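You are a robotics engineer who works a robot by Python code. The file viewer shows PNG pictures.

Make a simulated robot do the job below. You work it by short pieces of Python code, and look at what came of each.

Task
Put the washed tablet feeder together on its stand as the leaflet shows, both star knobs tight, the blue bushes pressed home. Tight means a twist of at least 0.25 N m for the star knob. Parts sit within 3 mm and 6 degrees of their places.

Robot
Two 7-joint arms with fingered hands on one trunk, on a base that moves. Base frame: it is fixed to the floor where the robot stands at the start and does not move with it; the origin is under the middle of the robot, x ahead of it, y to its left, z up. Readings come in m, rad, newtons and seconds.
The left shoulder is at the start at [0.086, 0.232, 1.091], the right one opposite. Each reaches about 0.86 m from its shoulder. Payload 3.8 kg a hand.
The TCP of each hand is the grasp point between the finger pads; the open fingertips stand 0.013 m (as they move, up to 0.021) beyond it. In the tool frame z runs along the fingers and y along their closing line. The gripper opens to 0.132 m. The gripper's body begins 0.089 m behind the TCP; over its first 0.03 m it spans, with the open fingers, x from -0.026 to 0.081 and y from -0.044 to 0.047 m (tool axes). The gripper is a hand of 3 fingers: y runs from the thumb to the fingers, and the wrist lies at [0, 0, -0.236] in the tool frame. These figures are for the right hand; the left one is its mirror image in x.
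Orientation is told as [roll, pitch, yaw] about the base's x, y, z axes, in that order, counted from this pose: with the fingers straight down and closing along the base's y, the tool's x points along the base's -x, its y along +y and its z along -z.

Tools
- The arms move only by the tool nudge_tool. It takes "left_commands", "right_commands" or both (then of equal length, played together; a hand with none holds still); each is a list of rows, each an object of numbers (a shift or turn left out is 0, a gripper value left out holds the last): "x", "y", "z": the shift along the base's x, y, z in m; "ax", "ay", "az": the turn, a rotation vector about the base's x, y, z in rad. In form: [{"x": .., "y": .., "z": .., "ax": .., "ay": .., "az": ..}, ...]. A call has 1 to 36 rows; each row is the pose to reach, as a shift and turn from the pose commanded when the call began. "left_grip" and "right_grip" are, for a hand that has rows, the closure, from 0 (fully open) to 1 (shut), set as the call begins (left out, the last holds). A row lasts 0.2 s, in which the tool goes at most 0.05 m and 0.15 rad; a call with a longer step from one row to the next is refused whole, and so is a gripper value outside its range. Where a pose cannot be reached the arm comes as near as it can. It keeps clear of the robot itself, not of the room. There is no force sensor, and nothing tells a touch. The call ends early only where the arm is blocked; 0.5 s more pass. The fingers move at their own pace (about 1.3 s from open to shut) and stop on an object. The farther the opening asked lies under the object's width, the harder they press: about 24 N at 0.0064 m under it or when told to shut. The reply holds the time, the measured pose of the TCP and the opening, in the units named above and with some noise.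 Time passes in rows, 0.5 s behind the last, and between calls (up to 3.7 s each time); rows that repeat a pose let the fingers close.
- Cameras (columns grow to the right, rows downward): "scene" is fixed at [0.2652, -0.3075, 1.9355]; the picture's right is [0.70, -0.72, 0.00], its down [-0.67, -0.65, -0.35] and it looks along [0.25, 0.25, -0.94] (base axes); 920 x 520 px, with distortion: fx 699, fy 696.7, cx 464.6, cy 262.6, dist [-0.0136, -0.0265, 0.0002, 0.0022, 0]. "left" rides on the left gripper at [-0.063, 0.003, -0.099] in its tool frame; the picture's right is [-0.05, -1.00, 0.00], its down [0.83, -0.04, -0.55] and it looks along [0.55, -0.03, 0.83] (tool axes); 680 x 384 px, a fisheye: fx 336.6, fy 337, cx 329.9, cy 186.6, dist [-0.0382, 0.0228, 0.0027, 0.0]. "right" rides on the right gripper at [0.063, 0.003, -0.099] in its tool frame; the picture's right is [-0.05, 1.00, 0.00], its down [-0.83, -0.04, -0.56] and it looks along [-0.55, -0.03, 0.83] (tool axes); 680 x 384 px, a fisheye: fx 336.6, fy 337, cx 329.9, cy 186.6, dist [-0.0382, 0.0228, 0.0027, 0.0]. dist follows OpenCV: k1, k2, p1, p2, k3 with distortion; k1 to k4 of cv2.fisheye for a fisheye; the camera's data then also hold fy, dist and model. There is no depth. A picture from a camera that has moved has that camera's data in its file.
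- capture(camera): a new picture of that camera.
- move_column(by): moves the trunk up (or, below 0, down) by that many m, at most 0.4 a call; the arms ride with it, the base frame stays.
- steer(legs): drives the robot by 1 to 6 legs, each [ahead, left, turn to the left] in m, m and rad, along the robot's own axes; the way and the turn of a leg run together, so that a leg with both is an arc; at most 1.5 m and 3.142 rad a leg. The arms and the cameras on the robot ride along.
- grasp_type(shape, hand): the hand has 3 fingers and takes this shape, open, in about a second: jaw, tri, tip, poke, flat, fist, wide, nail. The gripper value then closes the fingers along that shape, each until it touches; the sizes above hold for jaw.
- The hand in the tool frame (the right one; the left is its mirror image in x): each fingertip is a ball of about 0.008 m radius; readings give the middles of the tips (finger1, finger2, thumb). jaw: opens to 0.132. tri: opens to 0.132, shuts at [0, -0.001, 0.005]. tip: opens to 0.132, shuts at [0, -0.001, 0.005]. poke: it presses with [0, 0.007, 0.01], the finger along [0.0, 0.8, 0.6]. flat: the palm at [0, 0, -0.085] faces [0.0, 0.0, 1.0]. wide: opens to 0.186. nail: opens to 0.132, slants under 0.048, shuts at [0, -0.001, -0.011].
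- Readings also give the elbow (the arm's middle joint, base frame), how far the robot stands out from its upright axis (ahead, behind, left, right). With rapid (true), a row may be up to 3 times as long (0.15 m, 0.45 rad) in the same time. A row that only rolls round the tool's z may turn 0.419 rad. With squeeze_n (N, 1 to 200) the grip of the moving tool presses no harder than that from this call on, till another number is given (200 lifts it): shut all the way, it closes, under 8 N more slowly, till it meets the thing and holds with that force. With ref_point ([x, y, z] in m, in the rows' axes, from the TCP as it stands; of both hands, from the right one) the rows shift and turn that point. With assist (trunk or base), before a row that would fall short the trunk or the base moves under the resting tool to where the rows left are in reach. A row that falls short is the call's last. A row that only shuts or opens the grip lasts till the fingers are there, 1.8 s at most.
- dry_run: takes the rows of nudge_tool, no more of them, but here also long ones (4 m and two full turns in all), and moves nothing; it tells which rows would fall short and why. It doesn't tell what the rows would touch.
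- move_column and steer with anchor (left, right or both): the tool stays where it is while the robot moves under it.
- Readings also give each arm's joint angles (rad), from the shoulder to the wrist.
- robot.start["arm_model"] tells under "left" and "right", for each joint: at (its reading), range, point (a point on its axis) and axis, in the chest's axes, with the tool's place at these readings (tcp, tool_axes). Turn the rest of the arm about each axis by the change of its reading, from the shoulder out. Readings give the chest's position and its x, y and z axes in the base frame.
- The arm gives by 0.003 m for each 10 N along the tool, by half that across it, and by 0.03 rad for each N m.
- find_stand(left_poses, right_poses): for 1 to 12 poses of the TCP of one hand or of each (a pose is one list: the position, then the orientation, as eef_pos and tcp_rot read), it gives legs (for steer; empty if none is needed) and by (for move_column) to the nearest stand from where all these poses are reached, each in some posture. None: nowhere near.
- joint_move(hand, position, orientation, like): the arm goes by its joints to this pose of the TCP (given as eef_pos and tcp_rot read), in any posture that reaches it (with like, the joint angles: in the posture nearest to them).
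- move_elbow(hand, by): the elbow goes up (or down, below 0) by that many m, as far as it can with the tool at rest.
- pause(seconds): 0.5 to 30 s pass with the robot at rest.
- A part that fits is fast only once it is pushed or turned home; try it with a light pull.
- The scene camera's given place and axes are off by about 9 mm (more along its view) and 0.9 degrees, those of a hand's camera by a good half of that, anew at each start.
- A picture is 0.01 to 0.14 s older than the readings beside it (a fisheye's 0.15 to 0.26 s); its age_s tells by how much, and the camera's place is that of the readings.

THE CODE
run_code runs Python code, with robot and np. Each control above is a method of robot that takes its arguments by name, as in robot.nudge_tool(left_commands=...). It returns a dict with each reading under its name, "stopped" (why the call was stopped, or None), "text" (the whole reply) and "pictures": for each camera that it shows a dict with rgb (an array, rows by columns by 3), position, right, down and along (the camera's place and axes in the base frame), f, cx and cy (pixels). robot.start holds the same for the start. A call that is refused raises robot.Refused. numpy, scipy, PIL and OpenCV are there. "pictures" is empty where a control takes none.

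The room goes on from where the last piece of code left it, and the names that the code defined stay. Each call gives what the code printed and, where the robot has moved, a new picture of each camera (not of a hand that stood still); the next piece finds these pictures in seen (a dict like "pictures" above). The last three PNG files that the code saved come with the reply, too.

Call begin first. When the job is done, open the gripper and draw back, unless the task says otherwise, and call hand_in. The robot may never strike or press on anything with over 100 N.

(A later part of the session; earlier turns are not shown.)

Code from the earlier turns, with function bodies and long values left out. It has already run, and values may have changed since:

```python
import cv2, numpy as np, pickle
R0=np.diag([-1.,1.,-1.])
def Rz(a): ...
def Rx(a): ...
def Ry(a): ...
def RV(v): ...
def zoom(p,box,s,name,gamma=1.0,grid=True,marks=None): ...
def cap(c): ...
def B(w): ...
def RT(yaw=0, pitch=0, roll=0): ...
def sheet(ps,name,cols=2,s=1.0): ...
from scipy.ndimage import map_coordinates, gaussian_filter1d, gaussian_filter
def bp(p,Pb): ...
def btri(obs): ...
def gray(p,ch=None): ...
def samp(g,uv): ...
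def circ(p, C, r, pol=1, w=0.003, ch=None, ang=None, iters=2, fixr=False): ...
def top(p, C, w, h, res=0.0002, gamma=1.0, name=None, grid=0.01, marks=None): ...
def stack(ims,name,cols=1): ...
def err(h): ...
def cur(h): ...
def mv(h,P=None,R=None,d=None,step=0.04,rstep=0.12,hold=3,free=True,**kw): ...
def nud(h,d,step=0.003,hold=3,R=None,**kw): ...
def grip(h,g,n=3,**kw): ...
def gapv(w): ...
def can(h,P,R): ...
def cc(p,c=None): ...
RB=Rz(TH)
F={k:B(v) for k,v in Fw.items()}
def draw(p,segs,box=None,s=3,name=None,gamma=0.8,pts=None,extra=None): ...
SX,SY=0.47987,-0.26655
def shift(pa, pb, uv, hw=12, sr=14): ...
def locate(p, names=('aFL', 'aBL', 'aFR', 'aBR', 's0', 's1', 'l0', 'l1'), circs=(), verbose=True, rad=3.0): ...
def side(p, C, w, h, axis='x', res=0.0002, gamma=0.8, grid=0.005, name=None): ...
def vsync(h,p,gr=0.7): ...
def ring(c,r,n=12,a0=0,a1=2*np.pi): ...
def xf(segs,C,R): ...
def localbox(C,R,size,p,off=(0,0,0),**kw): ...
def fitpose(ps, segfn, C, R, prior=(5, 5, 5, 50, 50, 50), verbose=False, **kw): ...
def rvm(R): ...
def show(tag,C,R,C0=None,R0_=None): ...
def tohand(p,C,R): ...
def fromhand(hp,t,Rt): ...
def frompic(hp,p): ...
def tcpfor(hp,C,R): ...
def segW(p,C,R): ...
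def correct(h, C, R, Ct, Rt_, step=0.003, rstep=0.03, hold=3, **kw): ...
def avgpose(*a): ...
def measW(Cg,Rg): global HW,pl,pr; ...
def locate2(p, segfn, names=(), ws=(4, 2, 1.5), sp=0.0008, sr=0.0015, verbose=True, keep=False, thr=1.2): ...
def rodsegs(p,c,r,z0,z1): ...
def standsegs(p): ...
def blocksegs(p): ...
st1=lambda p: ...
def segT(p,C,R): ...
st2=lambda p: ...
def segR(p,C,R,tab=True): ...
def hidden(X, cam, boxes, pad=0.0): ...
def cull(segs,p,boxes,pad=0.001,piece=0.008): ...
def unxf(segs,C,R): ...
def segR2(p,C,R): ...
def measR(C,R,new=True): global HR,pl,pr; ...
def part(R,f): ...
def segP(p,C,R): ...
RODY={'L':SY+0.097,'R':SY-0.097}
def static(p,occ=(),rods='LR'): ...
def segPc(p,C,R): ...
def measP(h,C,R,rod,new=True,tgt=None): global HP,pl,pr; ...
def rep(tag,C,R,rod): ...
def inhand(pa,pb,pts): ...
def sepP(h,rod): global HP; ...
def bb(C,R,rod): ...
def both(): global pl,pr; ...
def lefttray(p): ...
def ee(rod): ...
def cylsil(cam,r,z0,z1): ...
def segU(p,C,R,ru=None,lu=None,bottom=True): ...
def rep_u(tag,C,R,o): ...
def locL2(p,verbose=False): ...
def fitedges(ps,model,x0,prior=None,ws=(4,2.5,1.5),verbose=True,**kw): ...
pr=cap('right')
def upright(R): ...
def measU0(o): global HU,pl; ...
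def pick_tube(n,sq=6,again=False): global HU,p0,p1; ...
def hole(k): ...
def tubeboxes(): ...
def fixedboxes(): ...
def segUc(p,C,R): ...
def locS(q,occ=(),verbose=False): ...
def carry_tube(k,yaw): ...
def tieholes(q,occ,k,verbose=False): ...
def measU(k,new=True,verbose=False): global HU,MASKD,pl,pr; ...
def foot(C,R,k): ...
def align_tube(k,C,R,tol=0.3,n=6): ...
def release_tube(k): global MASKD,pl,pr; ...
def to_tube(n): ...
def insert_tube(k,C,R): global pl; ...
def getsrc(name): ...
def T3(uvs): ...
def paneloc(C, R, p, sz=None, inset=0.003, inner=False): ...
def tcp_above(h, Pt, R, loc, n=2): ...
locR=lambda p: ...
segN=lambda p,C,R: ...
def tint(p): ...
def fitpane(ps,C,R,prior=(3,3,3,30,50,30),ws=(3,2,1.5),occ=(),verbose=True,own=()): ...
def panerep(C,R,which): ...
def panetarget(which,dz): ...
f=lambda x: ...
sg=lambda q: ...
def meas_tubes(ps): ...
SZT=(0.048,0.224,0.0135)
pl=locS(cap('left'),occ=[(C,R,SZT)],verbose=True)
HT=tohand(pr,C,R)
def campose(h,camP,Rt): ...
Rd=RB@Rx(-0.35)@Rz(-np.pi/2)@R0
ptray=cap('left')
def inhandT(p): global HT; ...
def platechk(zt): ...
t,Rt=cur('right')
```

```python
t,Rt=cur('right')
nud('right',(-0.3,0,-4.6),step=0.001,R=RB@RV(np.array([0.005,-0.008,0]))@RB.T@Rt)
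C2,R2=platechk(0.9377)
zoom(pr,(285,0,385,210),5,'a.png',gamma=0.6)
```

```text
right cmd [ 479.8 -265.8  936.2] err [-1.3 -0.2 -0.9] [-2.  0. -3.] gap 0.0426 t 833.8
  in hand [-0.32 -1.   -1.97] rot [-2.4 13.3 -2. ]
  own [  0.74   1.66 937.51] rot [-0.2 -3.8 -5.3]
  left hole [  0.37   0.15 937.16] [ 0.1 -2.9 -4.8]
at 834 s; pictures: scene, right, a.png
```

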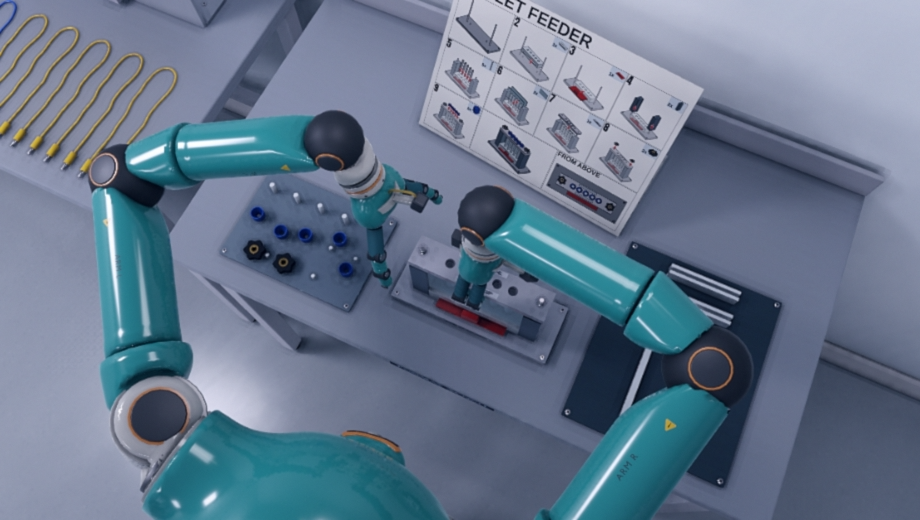

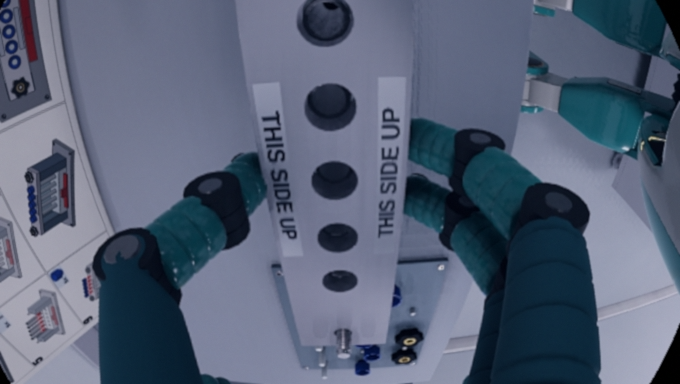

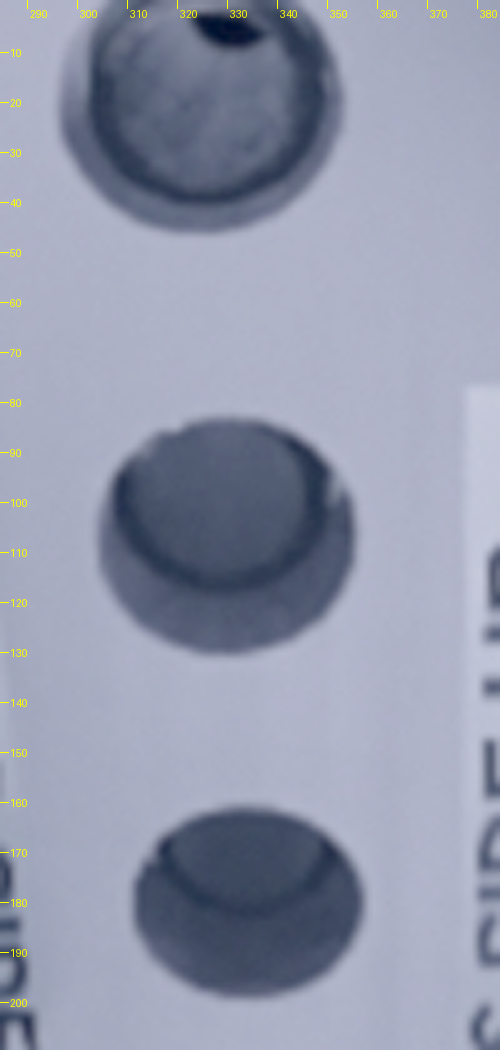

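```python
nud('right',(0,0,-0.8),step=0.001)
C2,R2=platechk(0.9377)
grip('right',gapv(0.062),n=4)
nud('right',(0,0,35),step=0.008,hold=0)
mv('right',(None,None,1.02),grip=0.0)
mv('left',(0.48,-0.05,1.03),Rd)
mv('right',(0.40,-0.33,1.0),RB@Rz(0.9)@Ry(-0.5)@R0)
pr=cap('right'); CP=np.array([SX,SY,0.9377]); locS(pr,occ=[(CP,np.eye(3),SZT)],verbose=True)
C,R=fitpose([pr],segT,CP,np.eye(3),prior=(2,2,2,20,20,20),verbose=True); show('plate',C,R,[SX,SY,0])
draw(pr,xf(segT(pr,C,R),C,R),s=3,name='a.png',gamma=0.7,box=(120,0,560,300))
```

```text
right cmd [ 479.8 -265.8  935.4] err [-1.3 -0.2 -0.4] [-2.  1. -2.] gap 0.0426 t 834.7
  in hand [-0.33 -0.98 -2.07] rot [-2.7 13.4 -1.9]
  own [  0.73   1.63 937.3 ] rot [-0.4 -2.5 -5.5]
  left hole [  0.32   0.13 936.54] [-0.7 -0.6 -3. ]
right cmd [ 479.8 -265.8  935.4] err [-0.3  0.1 -2.1] [-3. -1. -2.] gap 0.0618 t 836.5
right cmd [ 479.8 -265.8  970.4] err [-1.3  0.4 -0.2] [-1. -1. -2.] gap 0.0618 t 837.9
right cmd [ 479.7 -265.7 1019.9] err [-0.5  0.9 -0.5] [-3. -1. -2.] gap 0.1317 t 839.1
left cmd [ 479.8  -50.3 1030.1] err [-1.2 -1.4  0.7] [-3.  0. -1.] gap 0.1306 t 840.4
right cmd [ 399.8 -329.9  999.8] err [-1.1  0.4 -0.8] [ 4. -1.  2.] gap 0.1317 t 842.5
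loc 487 n 125 2 [ 1.5  0.1 -0.9 -0.3 -0.2  1. ] med px 0.22
fit [ 0.05  0.01  0.93 -1.81  2.6  -5.96] sd [0.13 0.08 0.11 1.22 1.97 1.39] n 227 med px 0.12
plate [  0.05   0.01 938.63] rot [-1.8  2.6 -6. ]
at 843 s; pictures: scene, right, left, a.png
```

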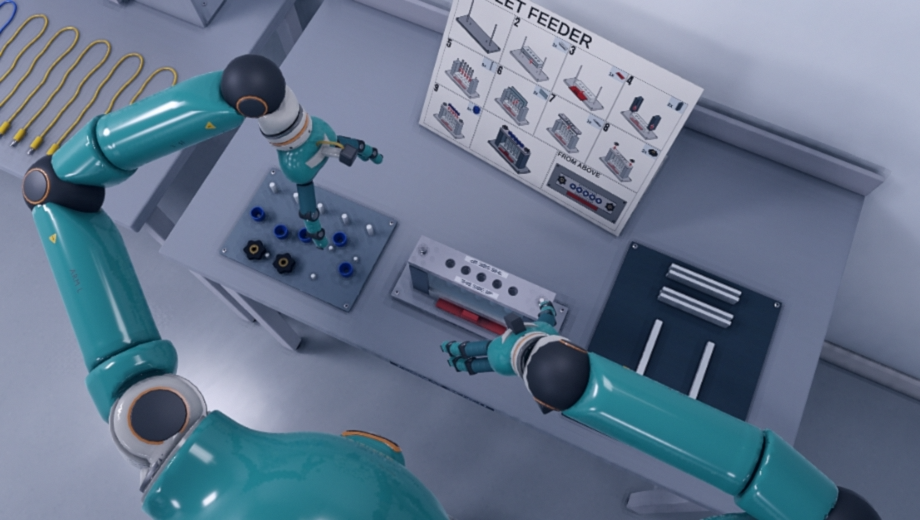

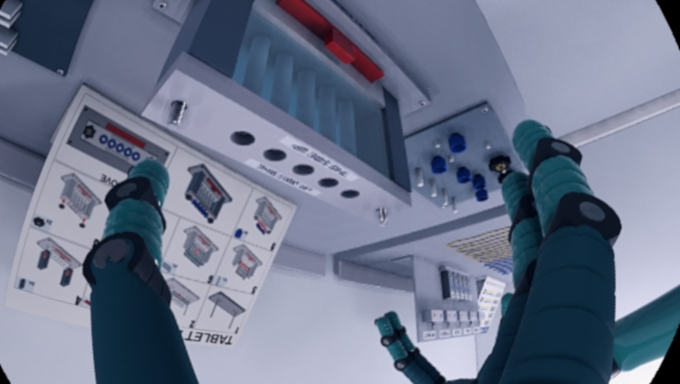

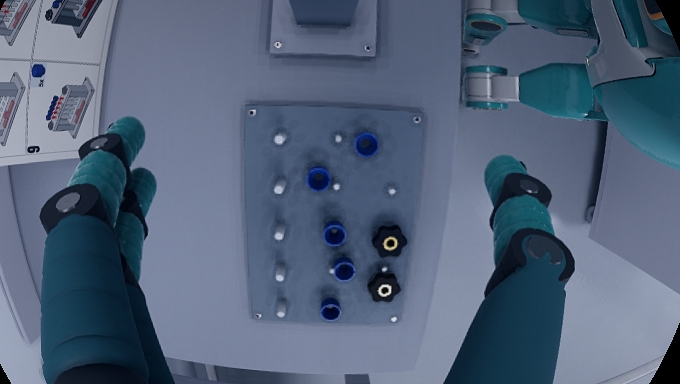

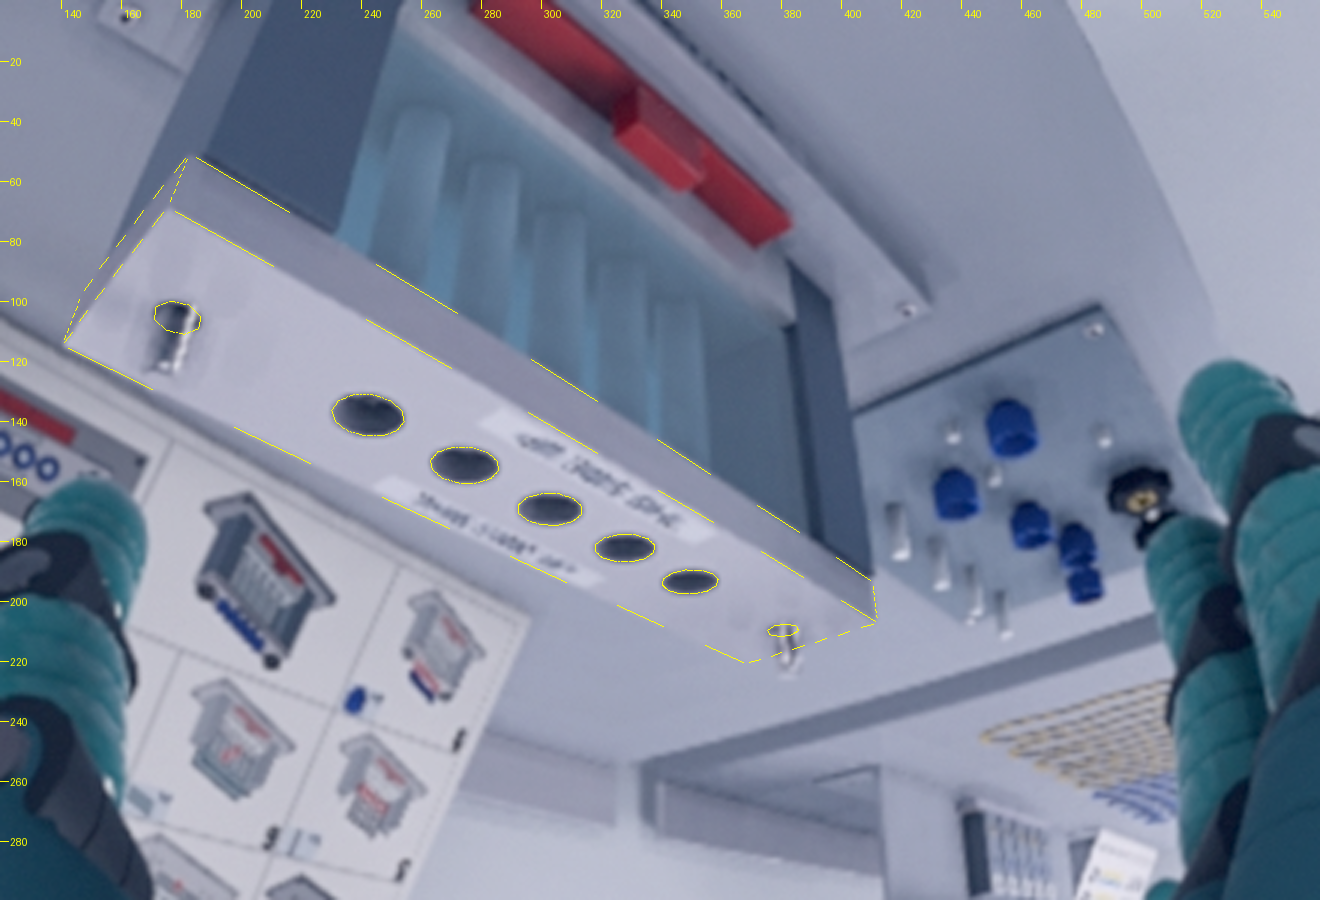

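```python
CP,RP=np.array([SX+0.0001,SY+0.0001,0.9383]),Rz(-0.005)
mv('right',(0.42,-0.42,1.03),RT(0.9))
pk=[]
for Pq,Rq in [((0.44,0.06,0.93),Rd),((0.41,0.13,0.88),Rd),((0.41,0.04,0.87),RB@Rx(0.3)@Rz(-np.pi/2)@R0),((0.44,0.09,0.9),RT(0)),((0.41,0.09,0.87),RT(0,0.45))]:
    if can('left',Pq,Rq):
        mv('left',Pq,Rq); q=cap('left'); pk.append(q)
sheet(pk,'a.png')
```

```text
right cmd [ 420.  -419.9 1029.8] err [ 0.2  0.6 -1.1] [-0.  1.  6.] gap 0.1317 t 844.2
left cmd [439.5  59.6 930. ] err [-2.7 -2.2  0.2] [-3.  0. -1.] gap 0.1306 t 845.7
left cmd [410.3 129.8 879.6] err [ 1.6 -1.2 -2. ] [-3.  0. -1.] gap 0.1306 t 847.0
left cmd [409.9  40.  869.8] err [-0.5  0.1 -1. ] [ 6. -2.  1.] gap 0.1306 t 849.0
left cmd [440.  90. 900.] err [-0.2 -0.1  0. ] [-0.  3.  1.] gap 0.1306 t 852.5
left cmd [410.1  89.9 869.8] err [ 0.3 -0.3 -1. ] [-1. -3.  3.] gap 0.1306 t 854.0
at 854 s; pictures: scene, right, left, a.png
```

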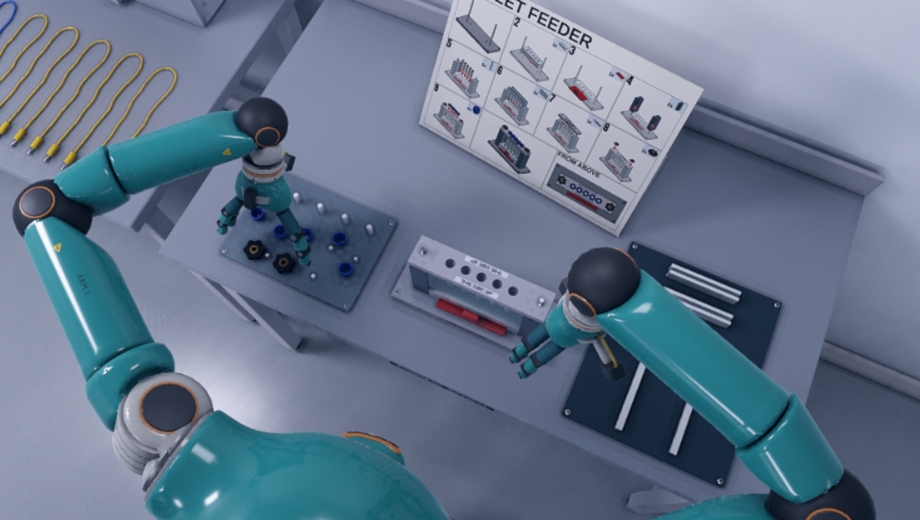

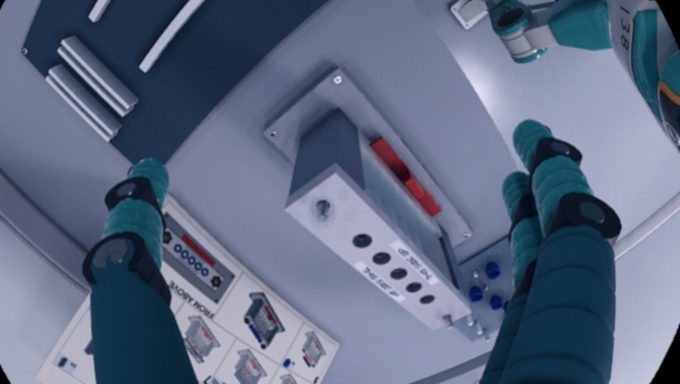

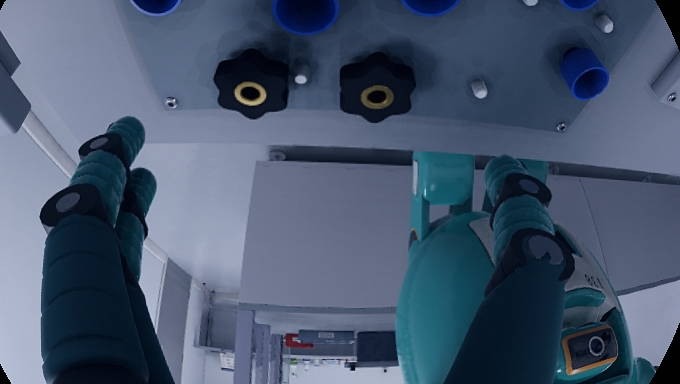

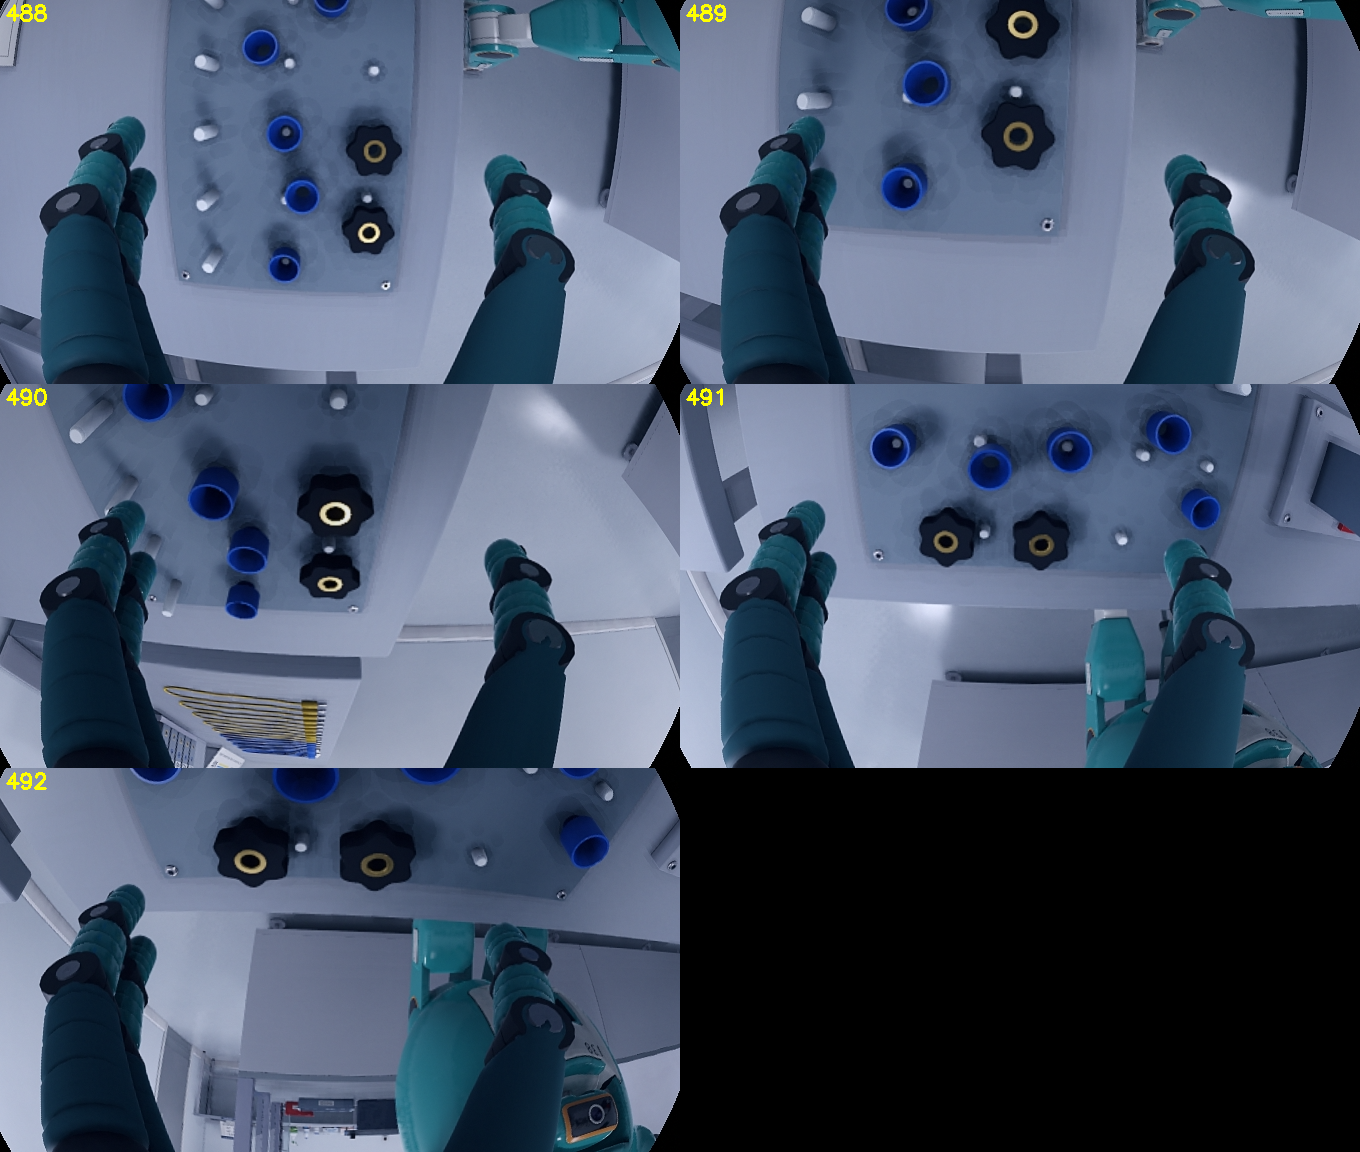

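```python
for q in pk:
    try: locate(q,names=('l0','l1','l2','l3','aFL','aBL'),circs=[],verbose=True)
    except Exception as e: print(e)
stack([zoom(pk[2],(180,70,390,240),5,None,gamma=0.5),zoom(pk[4],(200,20,430,140),5,None,gamma=0.5)],'a.png')
stack([top(q,np.array([0.401,0.092,0.8218]),0.12,0.055,res=0.00012,gamma=0.5,grid=0.005) for q in(pk[0],pk[1],pk[3])],'b.png')
```

```text
loc 488 ['l2', 'l3'] [0.1 0.1 0.6 0.  0.3 0.6] res 0.08
no marks
loc 490 ['l2', 'l3'] [ 0.3 -0.3  1.3  0.3  0.7  0.3] res 0.08
loc 491 ['l2', 'aFL', 'aBL'] [ 0.1 -0.5  1.4  0.3 -0.1 -0.7] res 0.07
loc 492 ['l0', 'l2'] [-0.8 -0.8  0.5  0.3 -0.8  0.2] res 0.03
at 854 s; pictures: a.png, b.png
```

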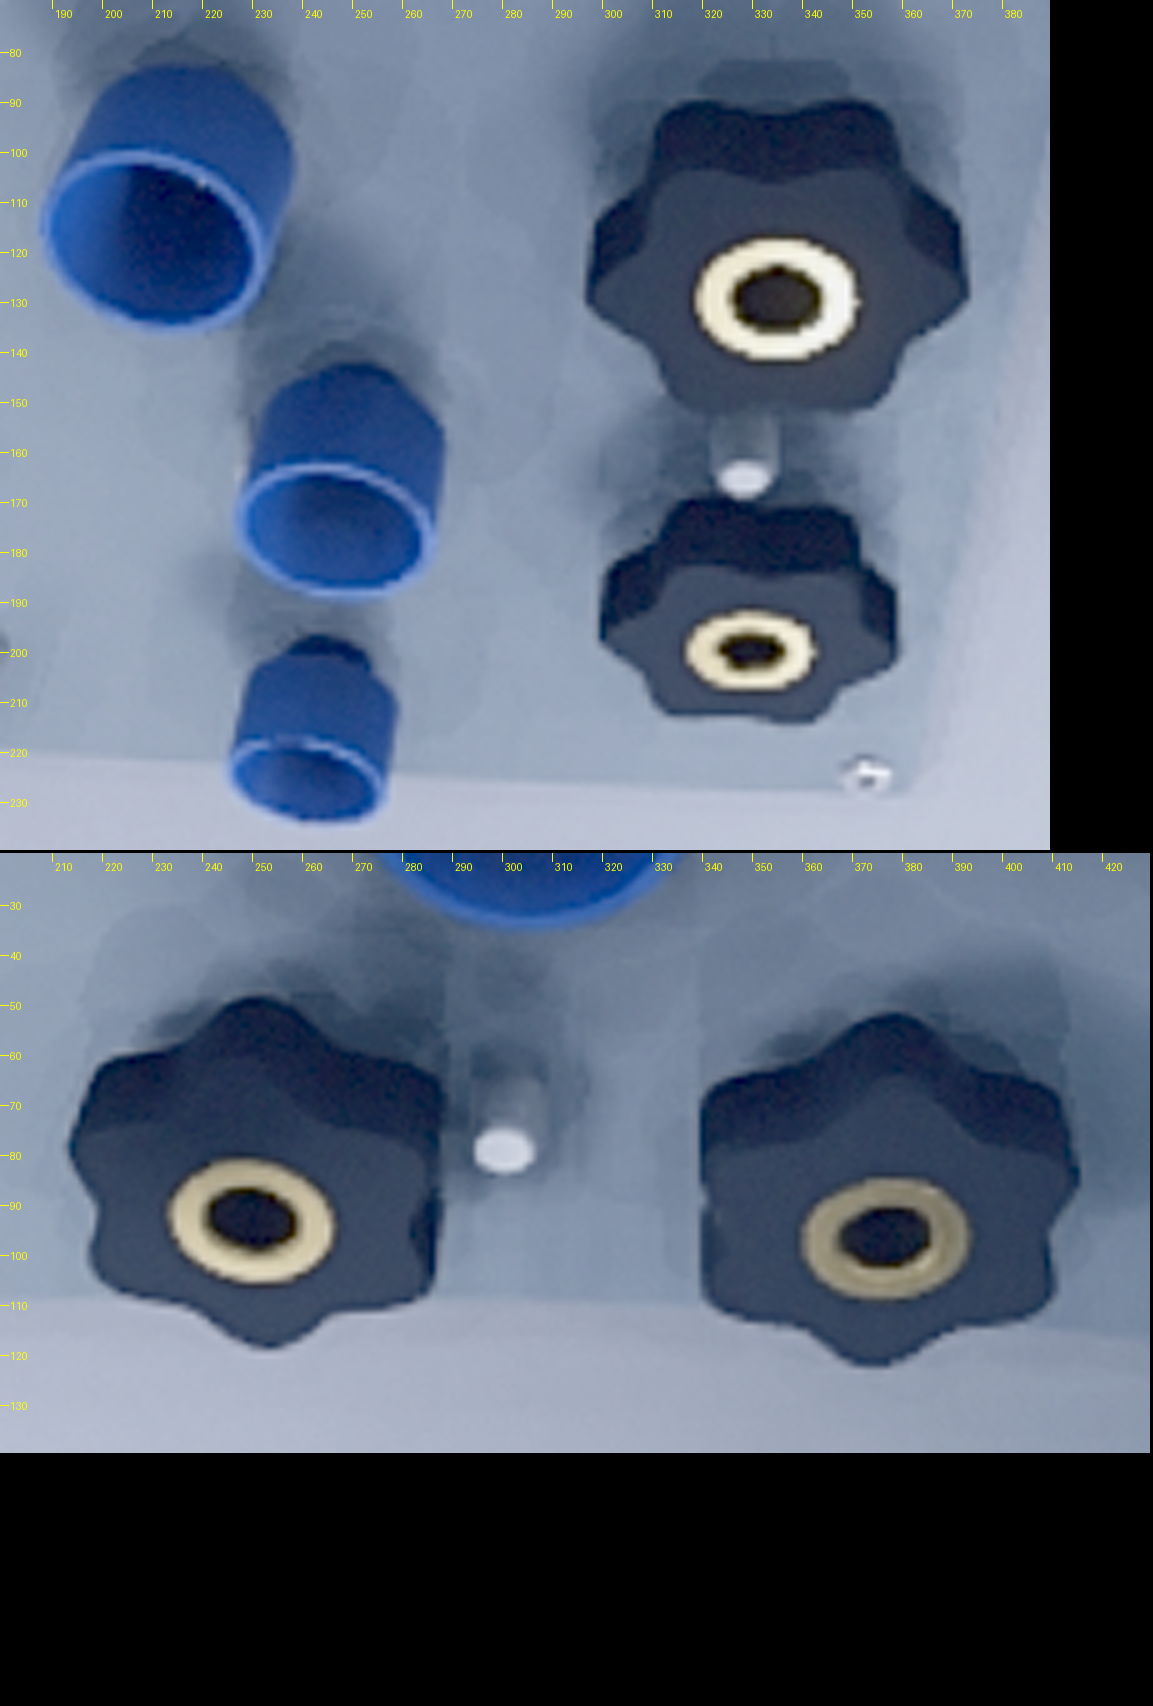

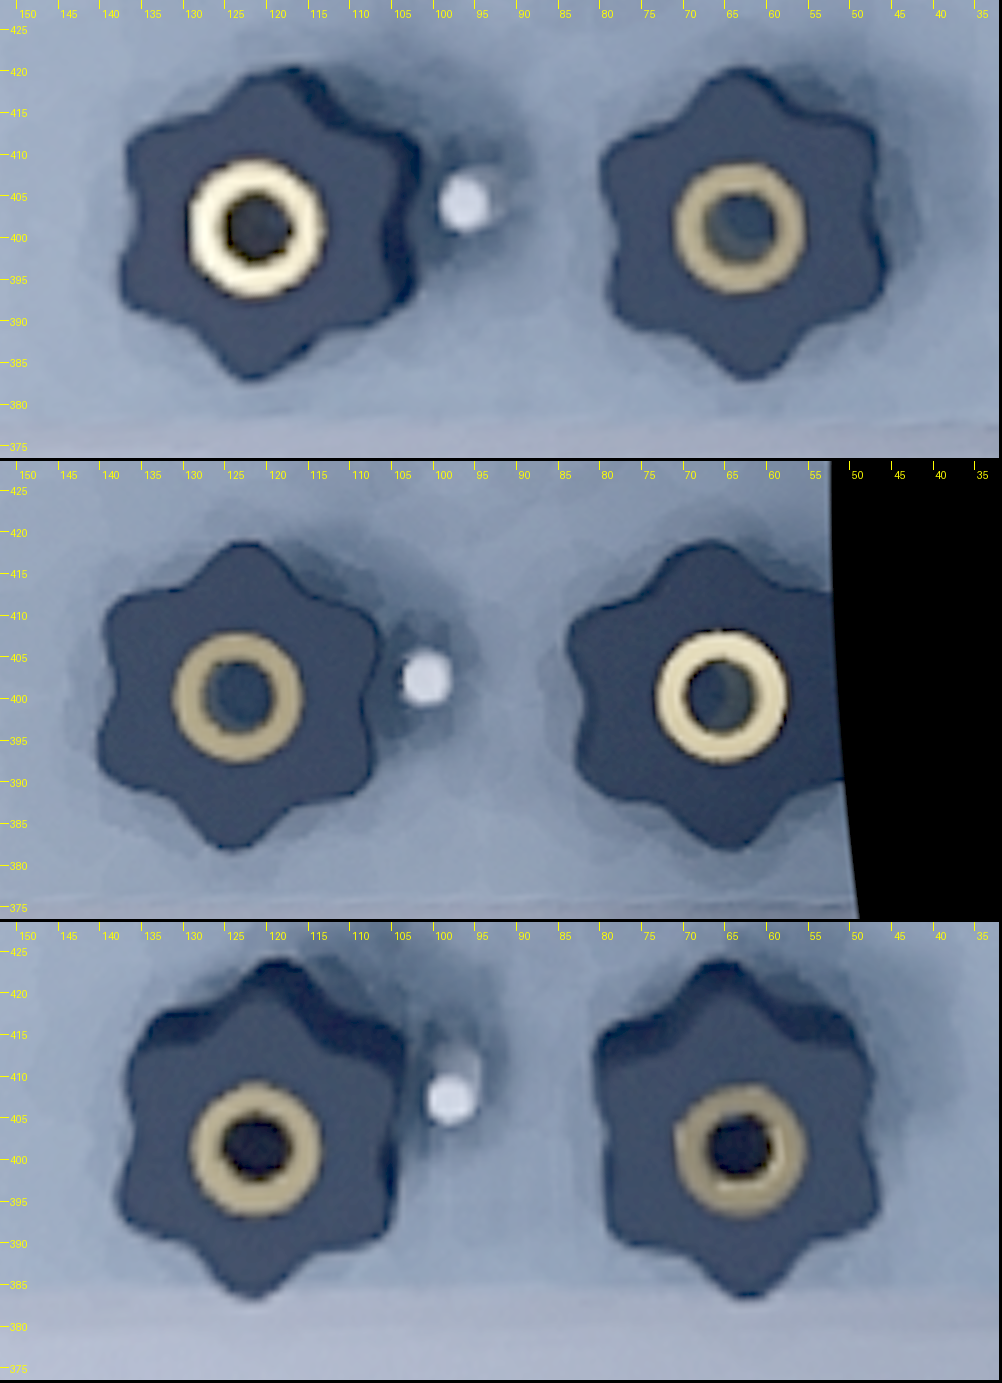

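```python
am=robot.start['arm_model']
for h in('left','right'):
    print(h,{k:(v if not isinstance(v,(list,dict)) else None) for k,v in am[h].items()} if isinstance(am[h],dict) else '')
    J=am[h]['joints'] if isinstance(am[h],dict) and 'joints' in am[h] else am[h]
    try: print([j['range'] for j in J])
    except Exception as e: print(str(J)[:1500])
q=pk[1]; g=gray(q,None); c=circ(q,(0.4002,0.1235,0.8218),0.0077,pol=-1,w=0.0015); print(c); print(circ(q,c[0],0.004,pol=1,w=0.0015))
a=np.linspace(0,2*np.pi,120,endpoint=False); rr=np.linspace(0.012,0.022,101)
Pp=c[0]+np.stack([np.cos(a)[:,None]*rr,np.sin(a)[:,None]*rr,0*a[:,None]*rr],-1)
v=samp(g,bp(q,Pp.reshape(-1,3))).reshape(120,-1); dv=gaussian_filter1d(v,3,axis=1,order=1); re=rr[dv.argmax(1)]*1000
A=np.c_[np.ones(120),np.cos(6*a),np.sin(6*a),np.cos(12*a),np.sin(12*a),np.cos(a),np.sin(a)]; x=np.linalg.lstsq(A,re,rcond=None)[0]; print(x.round(2),np.std(A@x-re), np.degrees(np.arctan2(x[2],x[1])/6))
print(re[:21].round(1))
```

```text
left {'at': None, 'range': None, 'point': None, 'axis': None, 'slides': None, 'tcp': None, 'tool_axes': None}
{'at': [2.49617, 1.02206, -1.00705, 1.76348, -0.88331, 2.00992, -0.0192], 'range': [[-1.15192, 2.96706], [-0.40143, 2.56563], [-2.56563, 2.56563], [0.03491, 2.51327], [-2.86234, 2.86234], [-2.00713, 2.00713], [-3.00197, 3.00197]], 'point': [[0.02, 0.1739, 0.0], [0.0323, 0.2321, 0.0351], [0.0759, 0.276, 0.1093], [0.1751, 0.3539, 0.2988], [0.171, 0.2762, 0.3612], [0.1355, 0.0932, 0.4399], [0.1603, 0.0931, 0.3908]], 'axis': [[0.0, -0.9553, -0.2955], [-0.7988, -0.1778, 0.5747], [-0.4515, -0.4542, -0.768], [0.8877, -0.3162, -0.3348], [0.1755, 0.9045, -0.3888], [0.8924, 0.0207, 0.4508], [-0.4509, 0.0011, 0.8926]], 'slides': [False, False, False, False, False, False, False], 'tcp': [0.2421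, 0.0929, 0.229], 'tool_axes': [[-0.8926, -0.0015, -0.4509], [-0.0008, 1.0, -0.0017], [0.4509, -0.0011, -0.8926]]}
right {'at': None, 'range': None, 'point': None, 'axis': None, 'slides': None, 'tcp': None, 'tool_axes': None}
{'at': [2.04884, 1.19956, -0.66026, 2.17712, 2.21116, -2.00992, 0.08849], 'range': [[-1.15192, 2.96706], [-0.40143, 2.56563], [-2.56563, 2.56563], [0.03491, 2.51327], [-2.86234, 2.86234], [-2.00713, 2.00713], [-3.00197, 3.00197]], 'point': [[0.02, -0.1739, 0.0], [0.0381, -0.2341, 0.0284], [0.0915, -0.2983, 0.0773], [0.218, -0.4292, 0.2139], [0.2075, -0.3488, 0.2719], [0.1543, -0.1663, 0.3414], [0.179, -0.1663, 0.2923]], 'axis': [[0.0, -0.9553, 0.2955], [0.46, -0.2624, -0.8483], [0.5522, -0.6636, 0.5047], [-0.8313, -0.3925, 0.3936], [-0.2628, 0.9015, 0.3438], [0.8894, 0.0882, 0.4485], [0.4503, 0.0001, -0.8929]], 'slides': [False, False, False, False, False, False, False], 'tcp': [0.2607, -0.1663, 0.1304], 'tool_axes': [[-0.8929, 0.0001, -0.4503], [0.0, 1.0, 0.0002], [0.4503, 0.0001, -0.8929]]}
(array([0.4002, 0.1235, 0.8218]), np.float64(0.007465220971420889), 0.062135001830682796, 3.870501571374165)
(array([0.4002, 0.1235, 0.8218]), np.float64(0.0047156235274216805), 0.09477836925128776, 3.3895087348089303)
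[17.64  0.99 -0.46  0.01 -0.04  0.59 -1.13] 1.2193380796364393 -4.155163014796224
[18.8 18.7 18.1 17.5 17.  16.3 15.8 15.4 15.4 15.2 15.3 15.7 16.3 16.8 17.2 17.8 18.4 18.6 18.7 18.9 18.6]
at 854 s; pictures: none, as the robot has not moved
```

```python
locL2(ptray,verbose=True)
q=pk[0]
uvb=[(334,-1),(261,47),(284,133),(302,196),(284,265)]
uvt=[(369,112),(321,147),(336,205),(346,244),(333,286)]
uv3=[(519,124),(489,50),(390,66),(309,84),(212,62)]
BU=[]
def blue(p):
    q=dict(cc(p)); im=p['rgb'].astype(float); return q
for a,b,c in zip(uvb,uvt,uv3):
    X,e=btri([(ptray,np.array(b,float)),(pk[3],np.array(c,float))]+([(pk[0],np.array(a,float))] if a[1]>0 else [])); BU.append(X); print((X*1000).round(1),np.round(e,1))
stack([top(q,np.array([0.44,0.06,np.mean([b[2] for b in BU])]),0.24,0.09,res=0.0002,gamma=0.6,grid=0.01,marks=BU) for q in(ptray,pk[0],pk[3])],'a.png')
for a,b in [((374,71),(441,154)),((367,198),(305,150)),((290,63),(463,71))]:
    X,e=btri([(pk[0],np.array(a,float)),(pk[3],np.array(b,float))]); print('peg',(X*1000).round(1),np.round(e,1))
```

```text
loc 472 ['l0', 'l1', 'l2', 'l3', 'aFL', 'aBL'] [ 0.7  0.2  0.3 -0.7  0.3  0.2] res 0.09
[433.5 -39.4 818.6] [0.2 0.3]
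[478.4  -3.6 822.7] [0.1 0.8 0.6]
[461.5  53.3 824.2] [0.2 0.2 0.3]
[448.8  95.5 823.6] [0.5 0.4 0.5]
[460.9 149.6 820.1] [0.8 0.6 0.9]
peg [402.5   8.5 809.8] [0.3 0.3]
peg [403.2  97.7 814.6] [0.3 0.4]
peg [460.5   5.5 810.6] [0.3 0.3]
at 854 s; pictures: a.png
```

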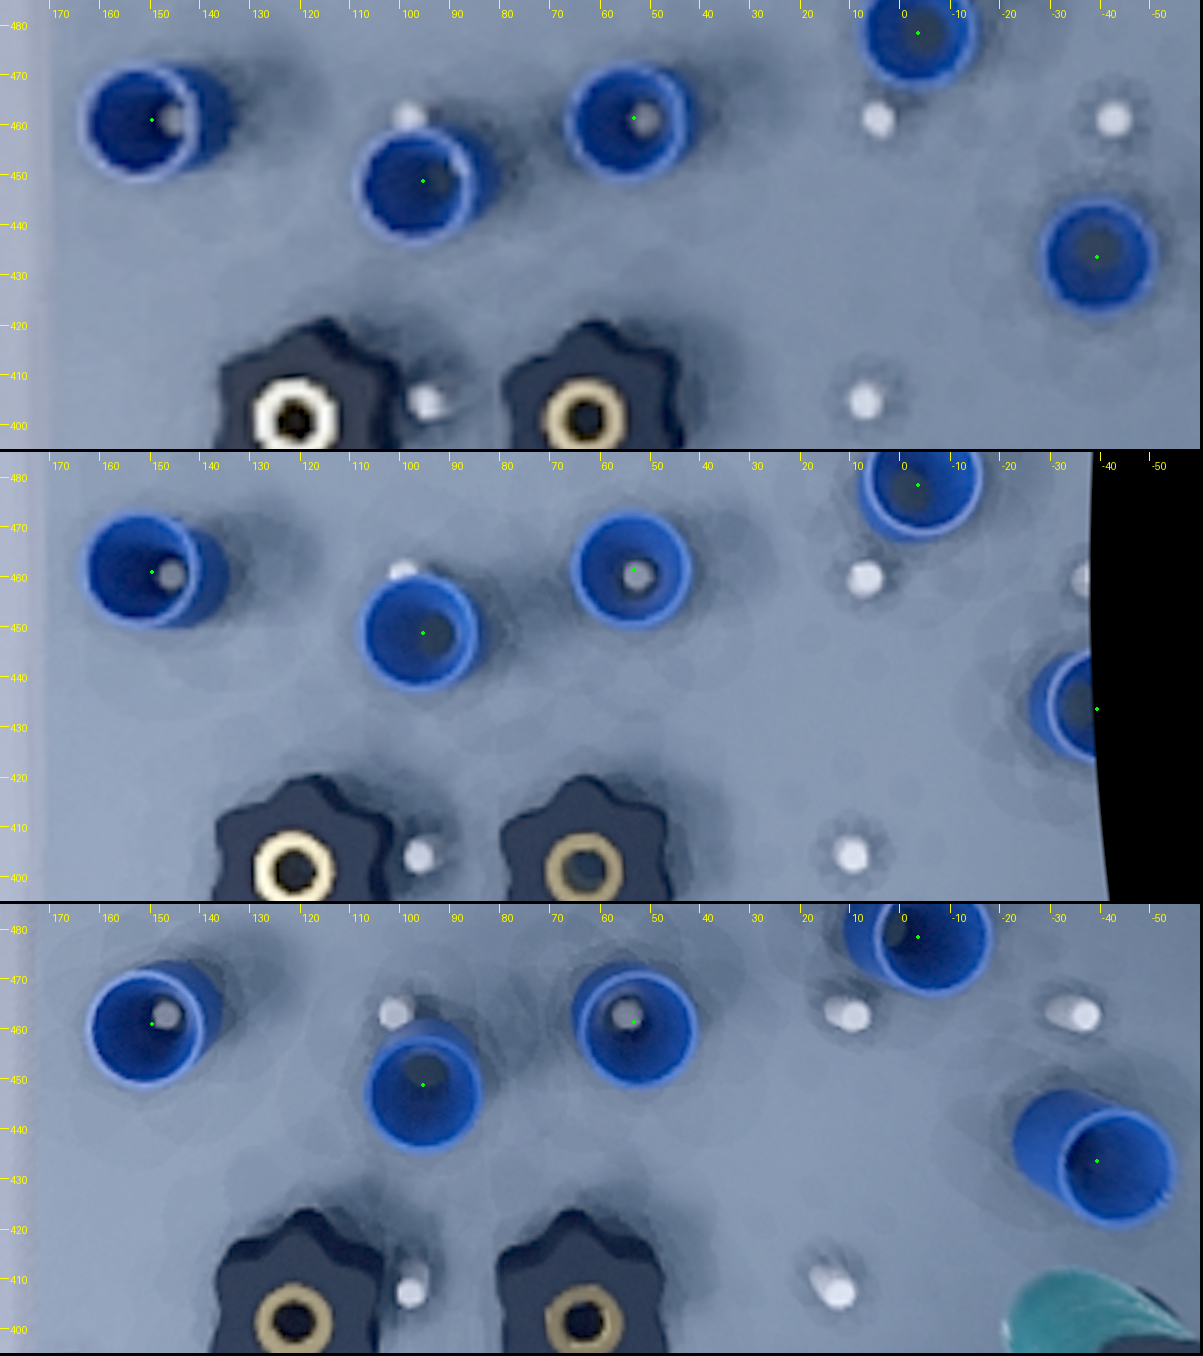

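```python
code='''
def polring(c,r,pol,n=12):
    # pol=+1: brighter outside
    return [(a+c,b+c,((a+b)/np.linalg.norm(a+b),pol)) for a,b in [(np.array(s[0]),np.array(s[1])) for s in ring((0,0,0),r,n)]]
def fingersegs(P,yaw,gap,h='left'):
    # capsules (A,B,r) of the lower fingers for a top-down hand, bench frame
    out=[]; Rb=RB.T@RT(yaw); ang=np.interp(gap,[0,0.043,0.07,0.132],[0.85,0.56,0.4,0.1])
    for x,s,r in[(0.012,1,0.008),(-0.012,1,0.008),(0,-1,0.009)]:
        a=np.array([x,s*(gap/2+r),0.0047]); b=a+0.021*np.array([0,s*np.sin(ang),-np.cos(ang)]); c=b+0.033*np.array([0,s*np.sin(ang*0.75),-np.cos(ang*0.75)])
        out+=[(P+Rb@a,P+Rb@b,r+0.001),(P+Rb@b,P+Rb@c,0.0105)]
    return out
def clearance(fs,obs):
    # obs: name->(top centre, radius)
    best=(1,None)
    for A,Bq,r in fs:
        X=A+(Bq-A)*np.linspace(0,1,12)[:,None]
        for k,(c,ro) in obs.items():
            dr=np.maximum(np.linalg.norm(X[:,:2]-c[:2],axis=1)-ro,0); dz=np.maximum(X[:,2]-c[2],0)
            d=np.hypot(dr,dz).min()-r
            if d<best[0]: best=(d,k)
    return round(best[0]*1000,1),best[1]
'''
open('lib24.py','w').write(code); exec(code)
ps=[ptray,pk[0],pk[3]]
BUSH={}
for i,c0 in enumerate([(433.7,-39.5),(478,-3.7),(461,53.3),(448,95.3),(461,149.5)]):
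    C0=np.r_[c0,830.]/1000
    m=lambda x,p: polring(C0+x[:3]/1000,0.0095+x[3]/1000,1)
    x=fitedges(ps,m,np.zeros(4),prior=[2,2,5,1],ws=(3,2,1.5),sp=2.5,ch=(0.5,0.5,0))
    BUSH[i]=C0+x[:3]/1000; print(i,(BUSH[i]*1000).round(1))
stack([top(q,np.array([0.455,0.06,np.mean([b[2] for b in BUSH.values()])]),0.24,0.08,res=0.0002,gamma=0.6,grid=0.01,marks=list(BUSH.values())) for q in ps],'a.png')
OBS={'b%d'%i:(BUSH[i],0.0112) for i in BUSH}
OBS.update({'pk0':(np.array([0.4025,0.0085,0.816]),0.003),'pk1':(np.array([0.403,0.098,0.816]),0.003),'k0':(F['k0'],0.0187),'k1':(F['k1'],0.0187)})
OBS.update({'pb%d'%i:(np.array([0.461,-0.0425+0.048*i,0.816]),0.003) for i in range(5)})
for k,th in(('k0',3.5),('k1',-4)):
    for j in range(-2,4):
        yaw=np.radians(th+60*j); print(k,round(np.degrees(yaw)),clearance(fingersegs(F[k]+[0,0,0.0007],yaw,0.040),{a:b for a,b in OBS.items() if a!=k and not(k=='k1' and a=='k0')}))
```

```text
fit [ 0.5   0.1  -2.82  0.76] sd [0.08 0.1  0.18 0.05] n 64 med px 0.11
0 [434.2 -39.4 827.2]
fit [ 1.06  0.03 -2.62  0.72] sd [0.04 0.06 0.15 0.03] n 96 med px 0.11
1 [479.1  -3.7 827.4]
fit [ 0.06  0.16 -2.5   0.72] sd [0.04 0.04 0.18 0.03] n 101 med px 0.18
2 [461.1  53.5 827.5]
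fit [ 0.61 -0.14 -2.54  0.74] sd [0.06 0.06 0.22 0.03] n 92 med px 0.19
3 [448.6  95.2 827.5]
fit [ 0.25 -0.32 -2.33  0.69] sd [0.06 0.13 0.28 0.04] n 72 med px 0.16
4 [461.3 149.2 827.7]
k0 -116 (np.float64(0.7), 'b2')
k0 -56 (np.float64(2.1), 'b3')
k0 4 (np.float64(-1.4), 'pk1')
k0 64 (np.float64(5.3), 'b2')
k0 124 (np.float64(-1.2), 'b3')
k0 184 (np.float64(-5.9), 'pk1')
k1 -124 (np.float64(-1.1), 'b3')
k1 -64 (np.float64(8.7), 'b4')
k1 -4 (np.float64(-5.7), 'pk1')
k1 56 (np.float64(-3.2), 'b3')
k1 116 (np.float64(6.0), 'b4')
k1 176 (np.float64(-1.8), 'pk1')
at 854 s; pictures: a.png
```

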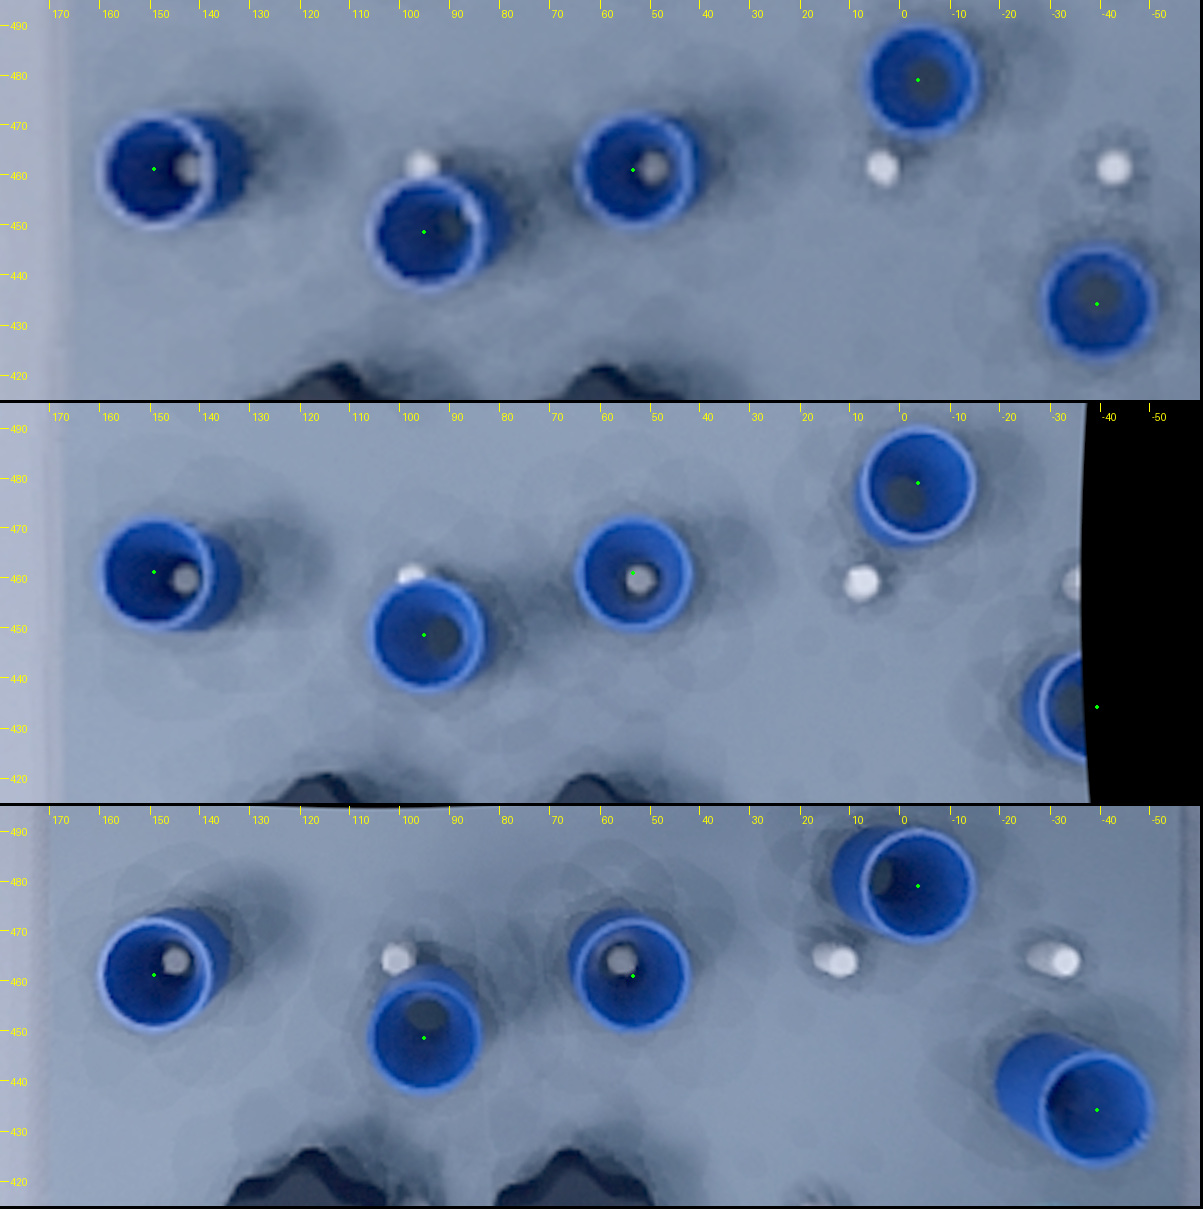

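```python
code='''
def star(n=36,r0=0.0170,r1=0.0017):
    a=np.linspace(0,2*np.pi,n+1); r=r0+r1*np.cos(6*a); X=np.c_[r*np.cos(a),r*np.sin(a),0*a]
    return [(X[i],X[i+1]) for i in range(n)]
def segK(p,C,R,outline=True):
    s=[(np.array(a),np.array(b)) for a,b in ring((0,0,0),0.0076,12)+ring((0,0,0),0.0044,10)]
    return s+(star() if outline else [])
KN={'k0':(F['k0'].copy(),Rz(np.radians(3.5))),'k1':(F['k1'].copy(),Rz(np.radians(-4)))}
def traysegs(p):
    s=[]
    for c in BUSH.values(): s+=polring(c,0.01022,1)
    for c,R in KN.values(): s+=polring(c,0.0076,-1)
    return s
def locL3(p,verbose=False): return locate2(p,traysegs,names=('l0','l1','l2','l3','aFL','aBL'),verbose=verbose,ws=(3,2,1.5))
def fitknob(ps,C,R,prior=(3,3,3,40,40,100),verbose=False,ws=(4,2.5,1.5)):
    def m(x,p):
        C1=C+x[:3]/1000; R1=RV(x[3:]/1000)@R
        s=[(C1+R1@a,C1+R1@b,(R1@d[0],d[1])) for a,b,d in polring(np.zeros(3),0.0076,-1)+polring(np.zeros(3),0.0044,1,10)]
        cam=R.T@(B(cc(p)['position'])-C)
        for a,b in star():
            t=b-a; n=np.array([t[1],-t[0],0]); n/=np.linalg.norm(n); facing=n@(cam-(a+b)/2)>0
            s.append((C1+R1@a,C1+R1@b,(R1@n,-1 if facing else 1)))
        return s
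    x=fitedges(ps,m,np.zeros(6),prior=prior,verbose=verbose,ws=ws,sp=3.0,thr=1.2); fitknob.m=lambda p:m(x,p)
    return C+x[:3]/1000,RV(x[3:]/1000)@R
'''
open('lib25.py','w').write(code); exec(code)
yk=np.radians(63.5); Ck,Rk=KN['k0']
mv('left',(0.41,0.08,0.90),RT(0),grip=gapv(0.039))
mv('left',Ck+[0,0,0.06],RT(yk))
p=tcp_above('left',Ck+[0,0,0.022],RT(yk),lambda q:locL3(q,True),n=2)
C,R=fitknob([p],Ck,Rk,prior=(2,2,0.3,3,3,100),verbose=True); show('knob',C,R)
draw(p,fitknob.m(p),s=6,name='a.png',pts=fitedges.E[0],gamma=0.6)
```

```text
left cmd [410.   80.1 900. ] err [-0.1  0.3  0.1] [ 2.  5. -2.] gap 0.0446 t 855.9
left cmd [401.2  63.4 881.6] err [-0.1  0.6 -0.4] [ 4.  3. -4.] gap 0.0399 t 858.6
loc 493 n 128 3 [-0.4  0.7 -0.2  0.4 -0.4  1.6] med px 0.2
  vision TCP [402.3  61.9 844.7] cmd off [ 0.9 -1.3  0.5] [ 1.2  4.4 -2.3]
loc 494 n 132 3 [-0.2  0.4  1.1  0.4 -0.6  1.3] med px 0.21
  vision TCP [401.9  64.  844.2] cmd off [0.7 0.7 0.5] [-6.2 -0.5  5.1]
fit [-0.13 -0.15 -0.17  0.34 -0.44 -1.86] sd [0.07 0.1  0.21 2.82 2.9  5.61] n 101 med px 0.41
knob [401.13  63.12 821.56] rot [ 0.3 -0.4 59.2]
at 861 s; pictures: scene, left, a.png
```

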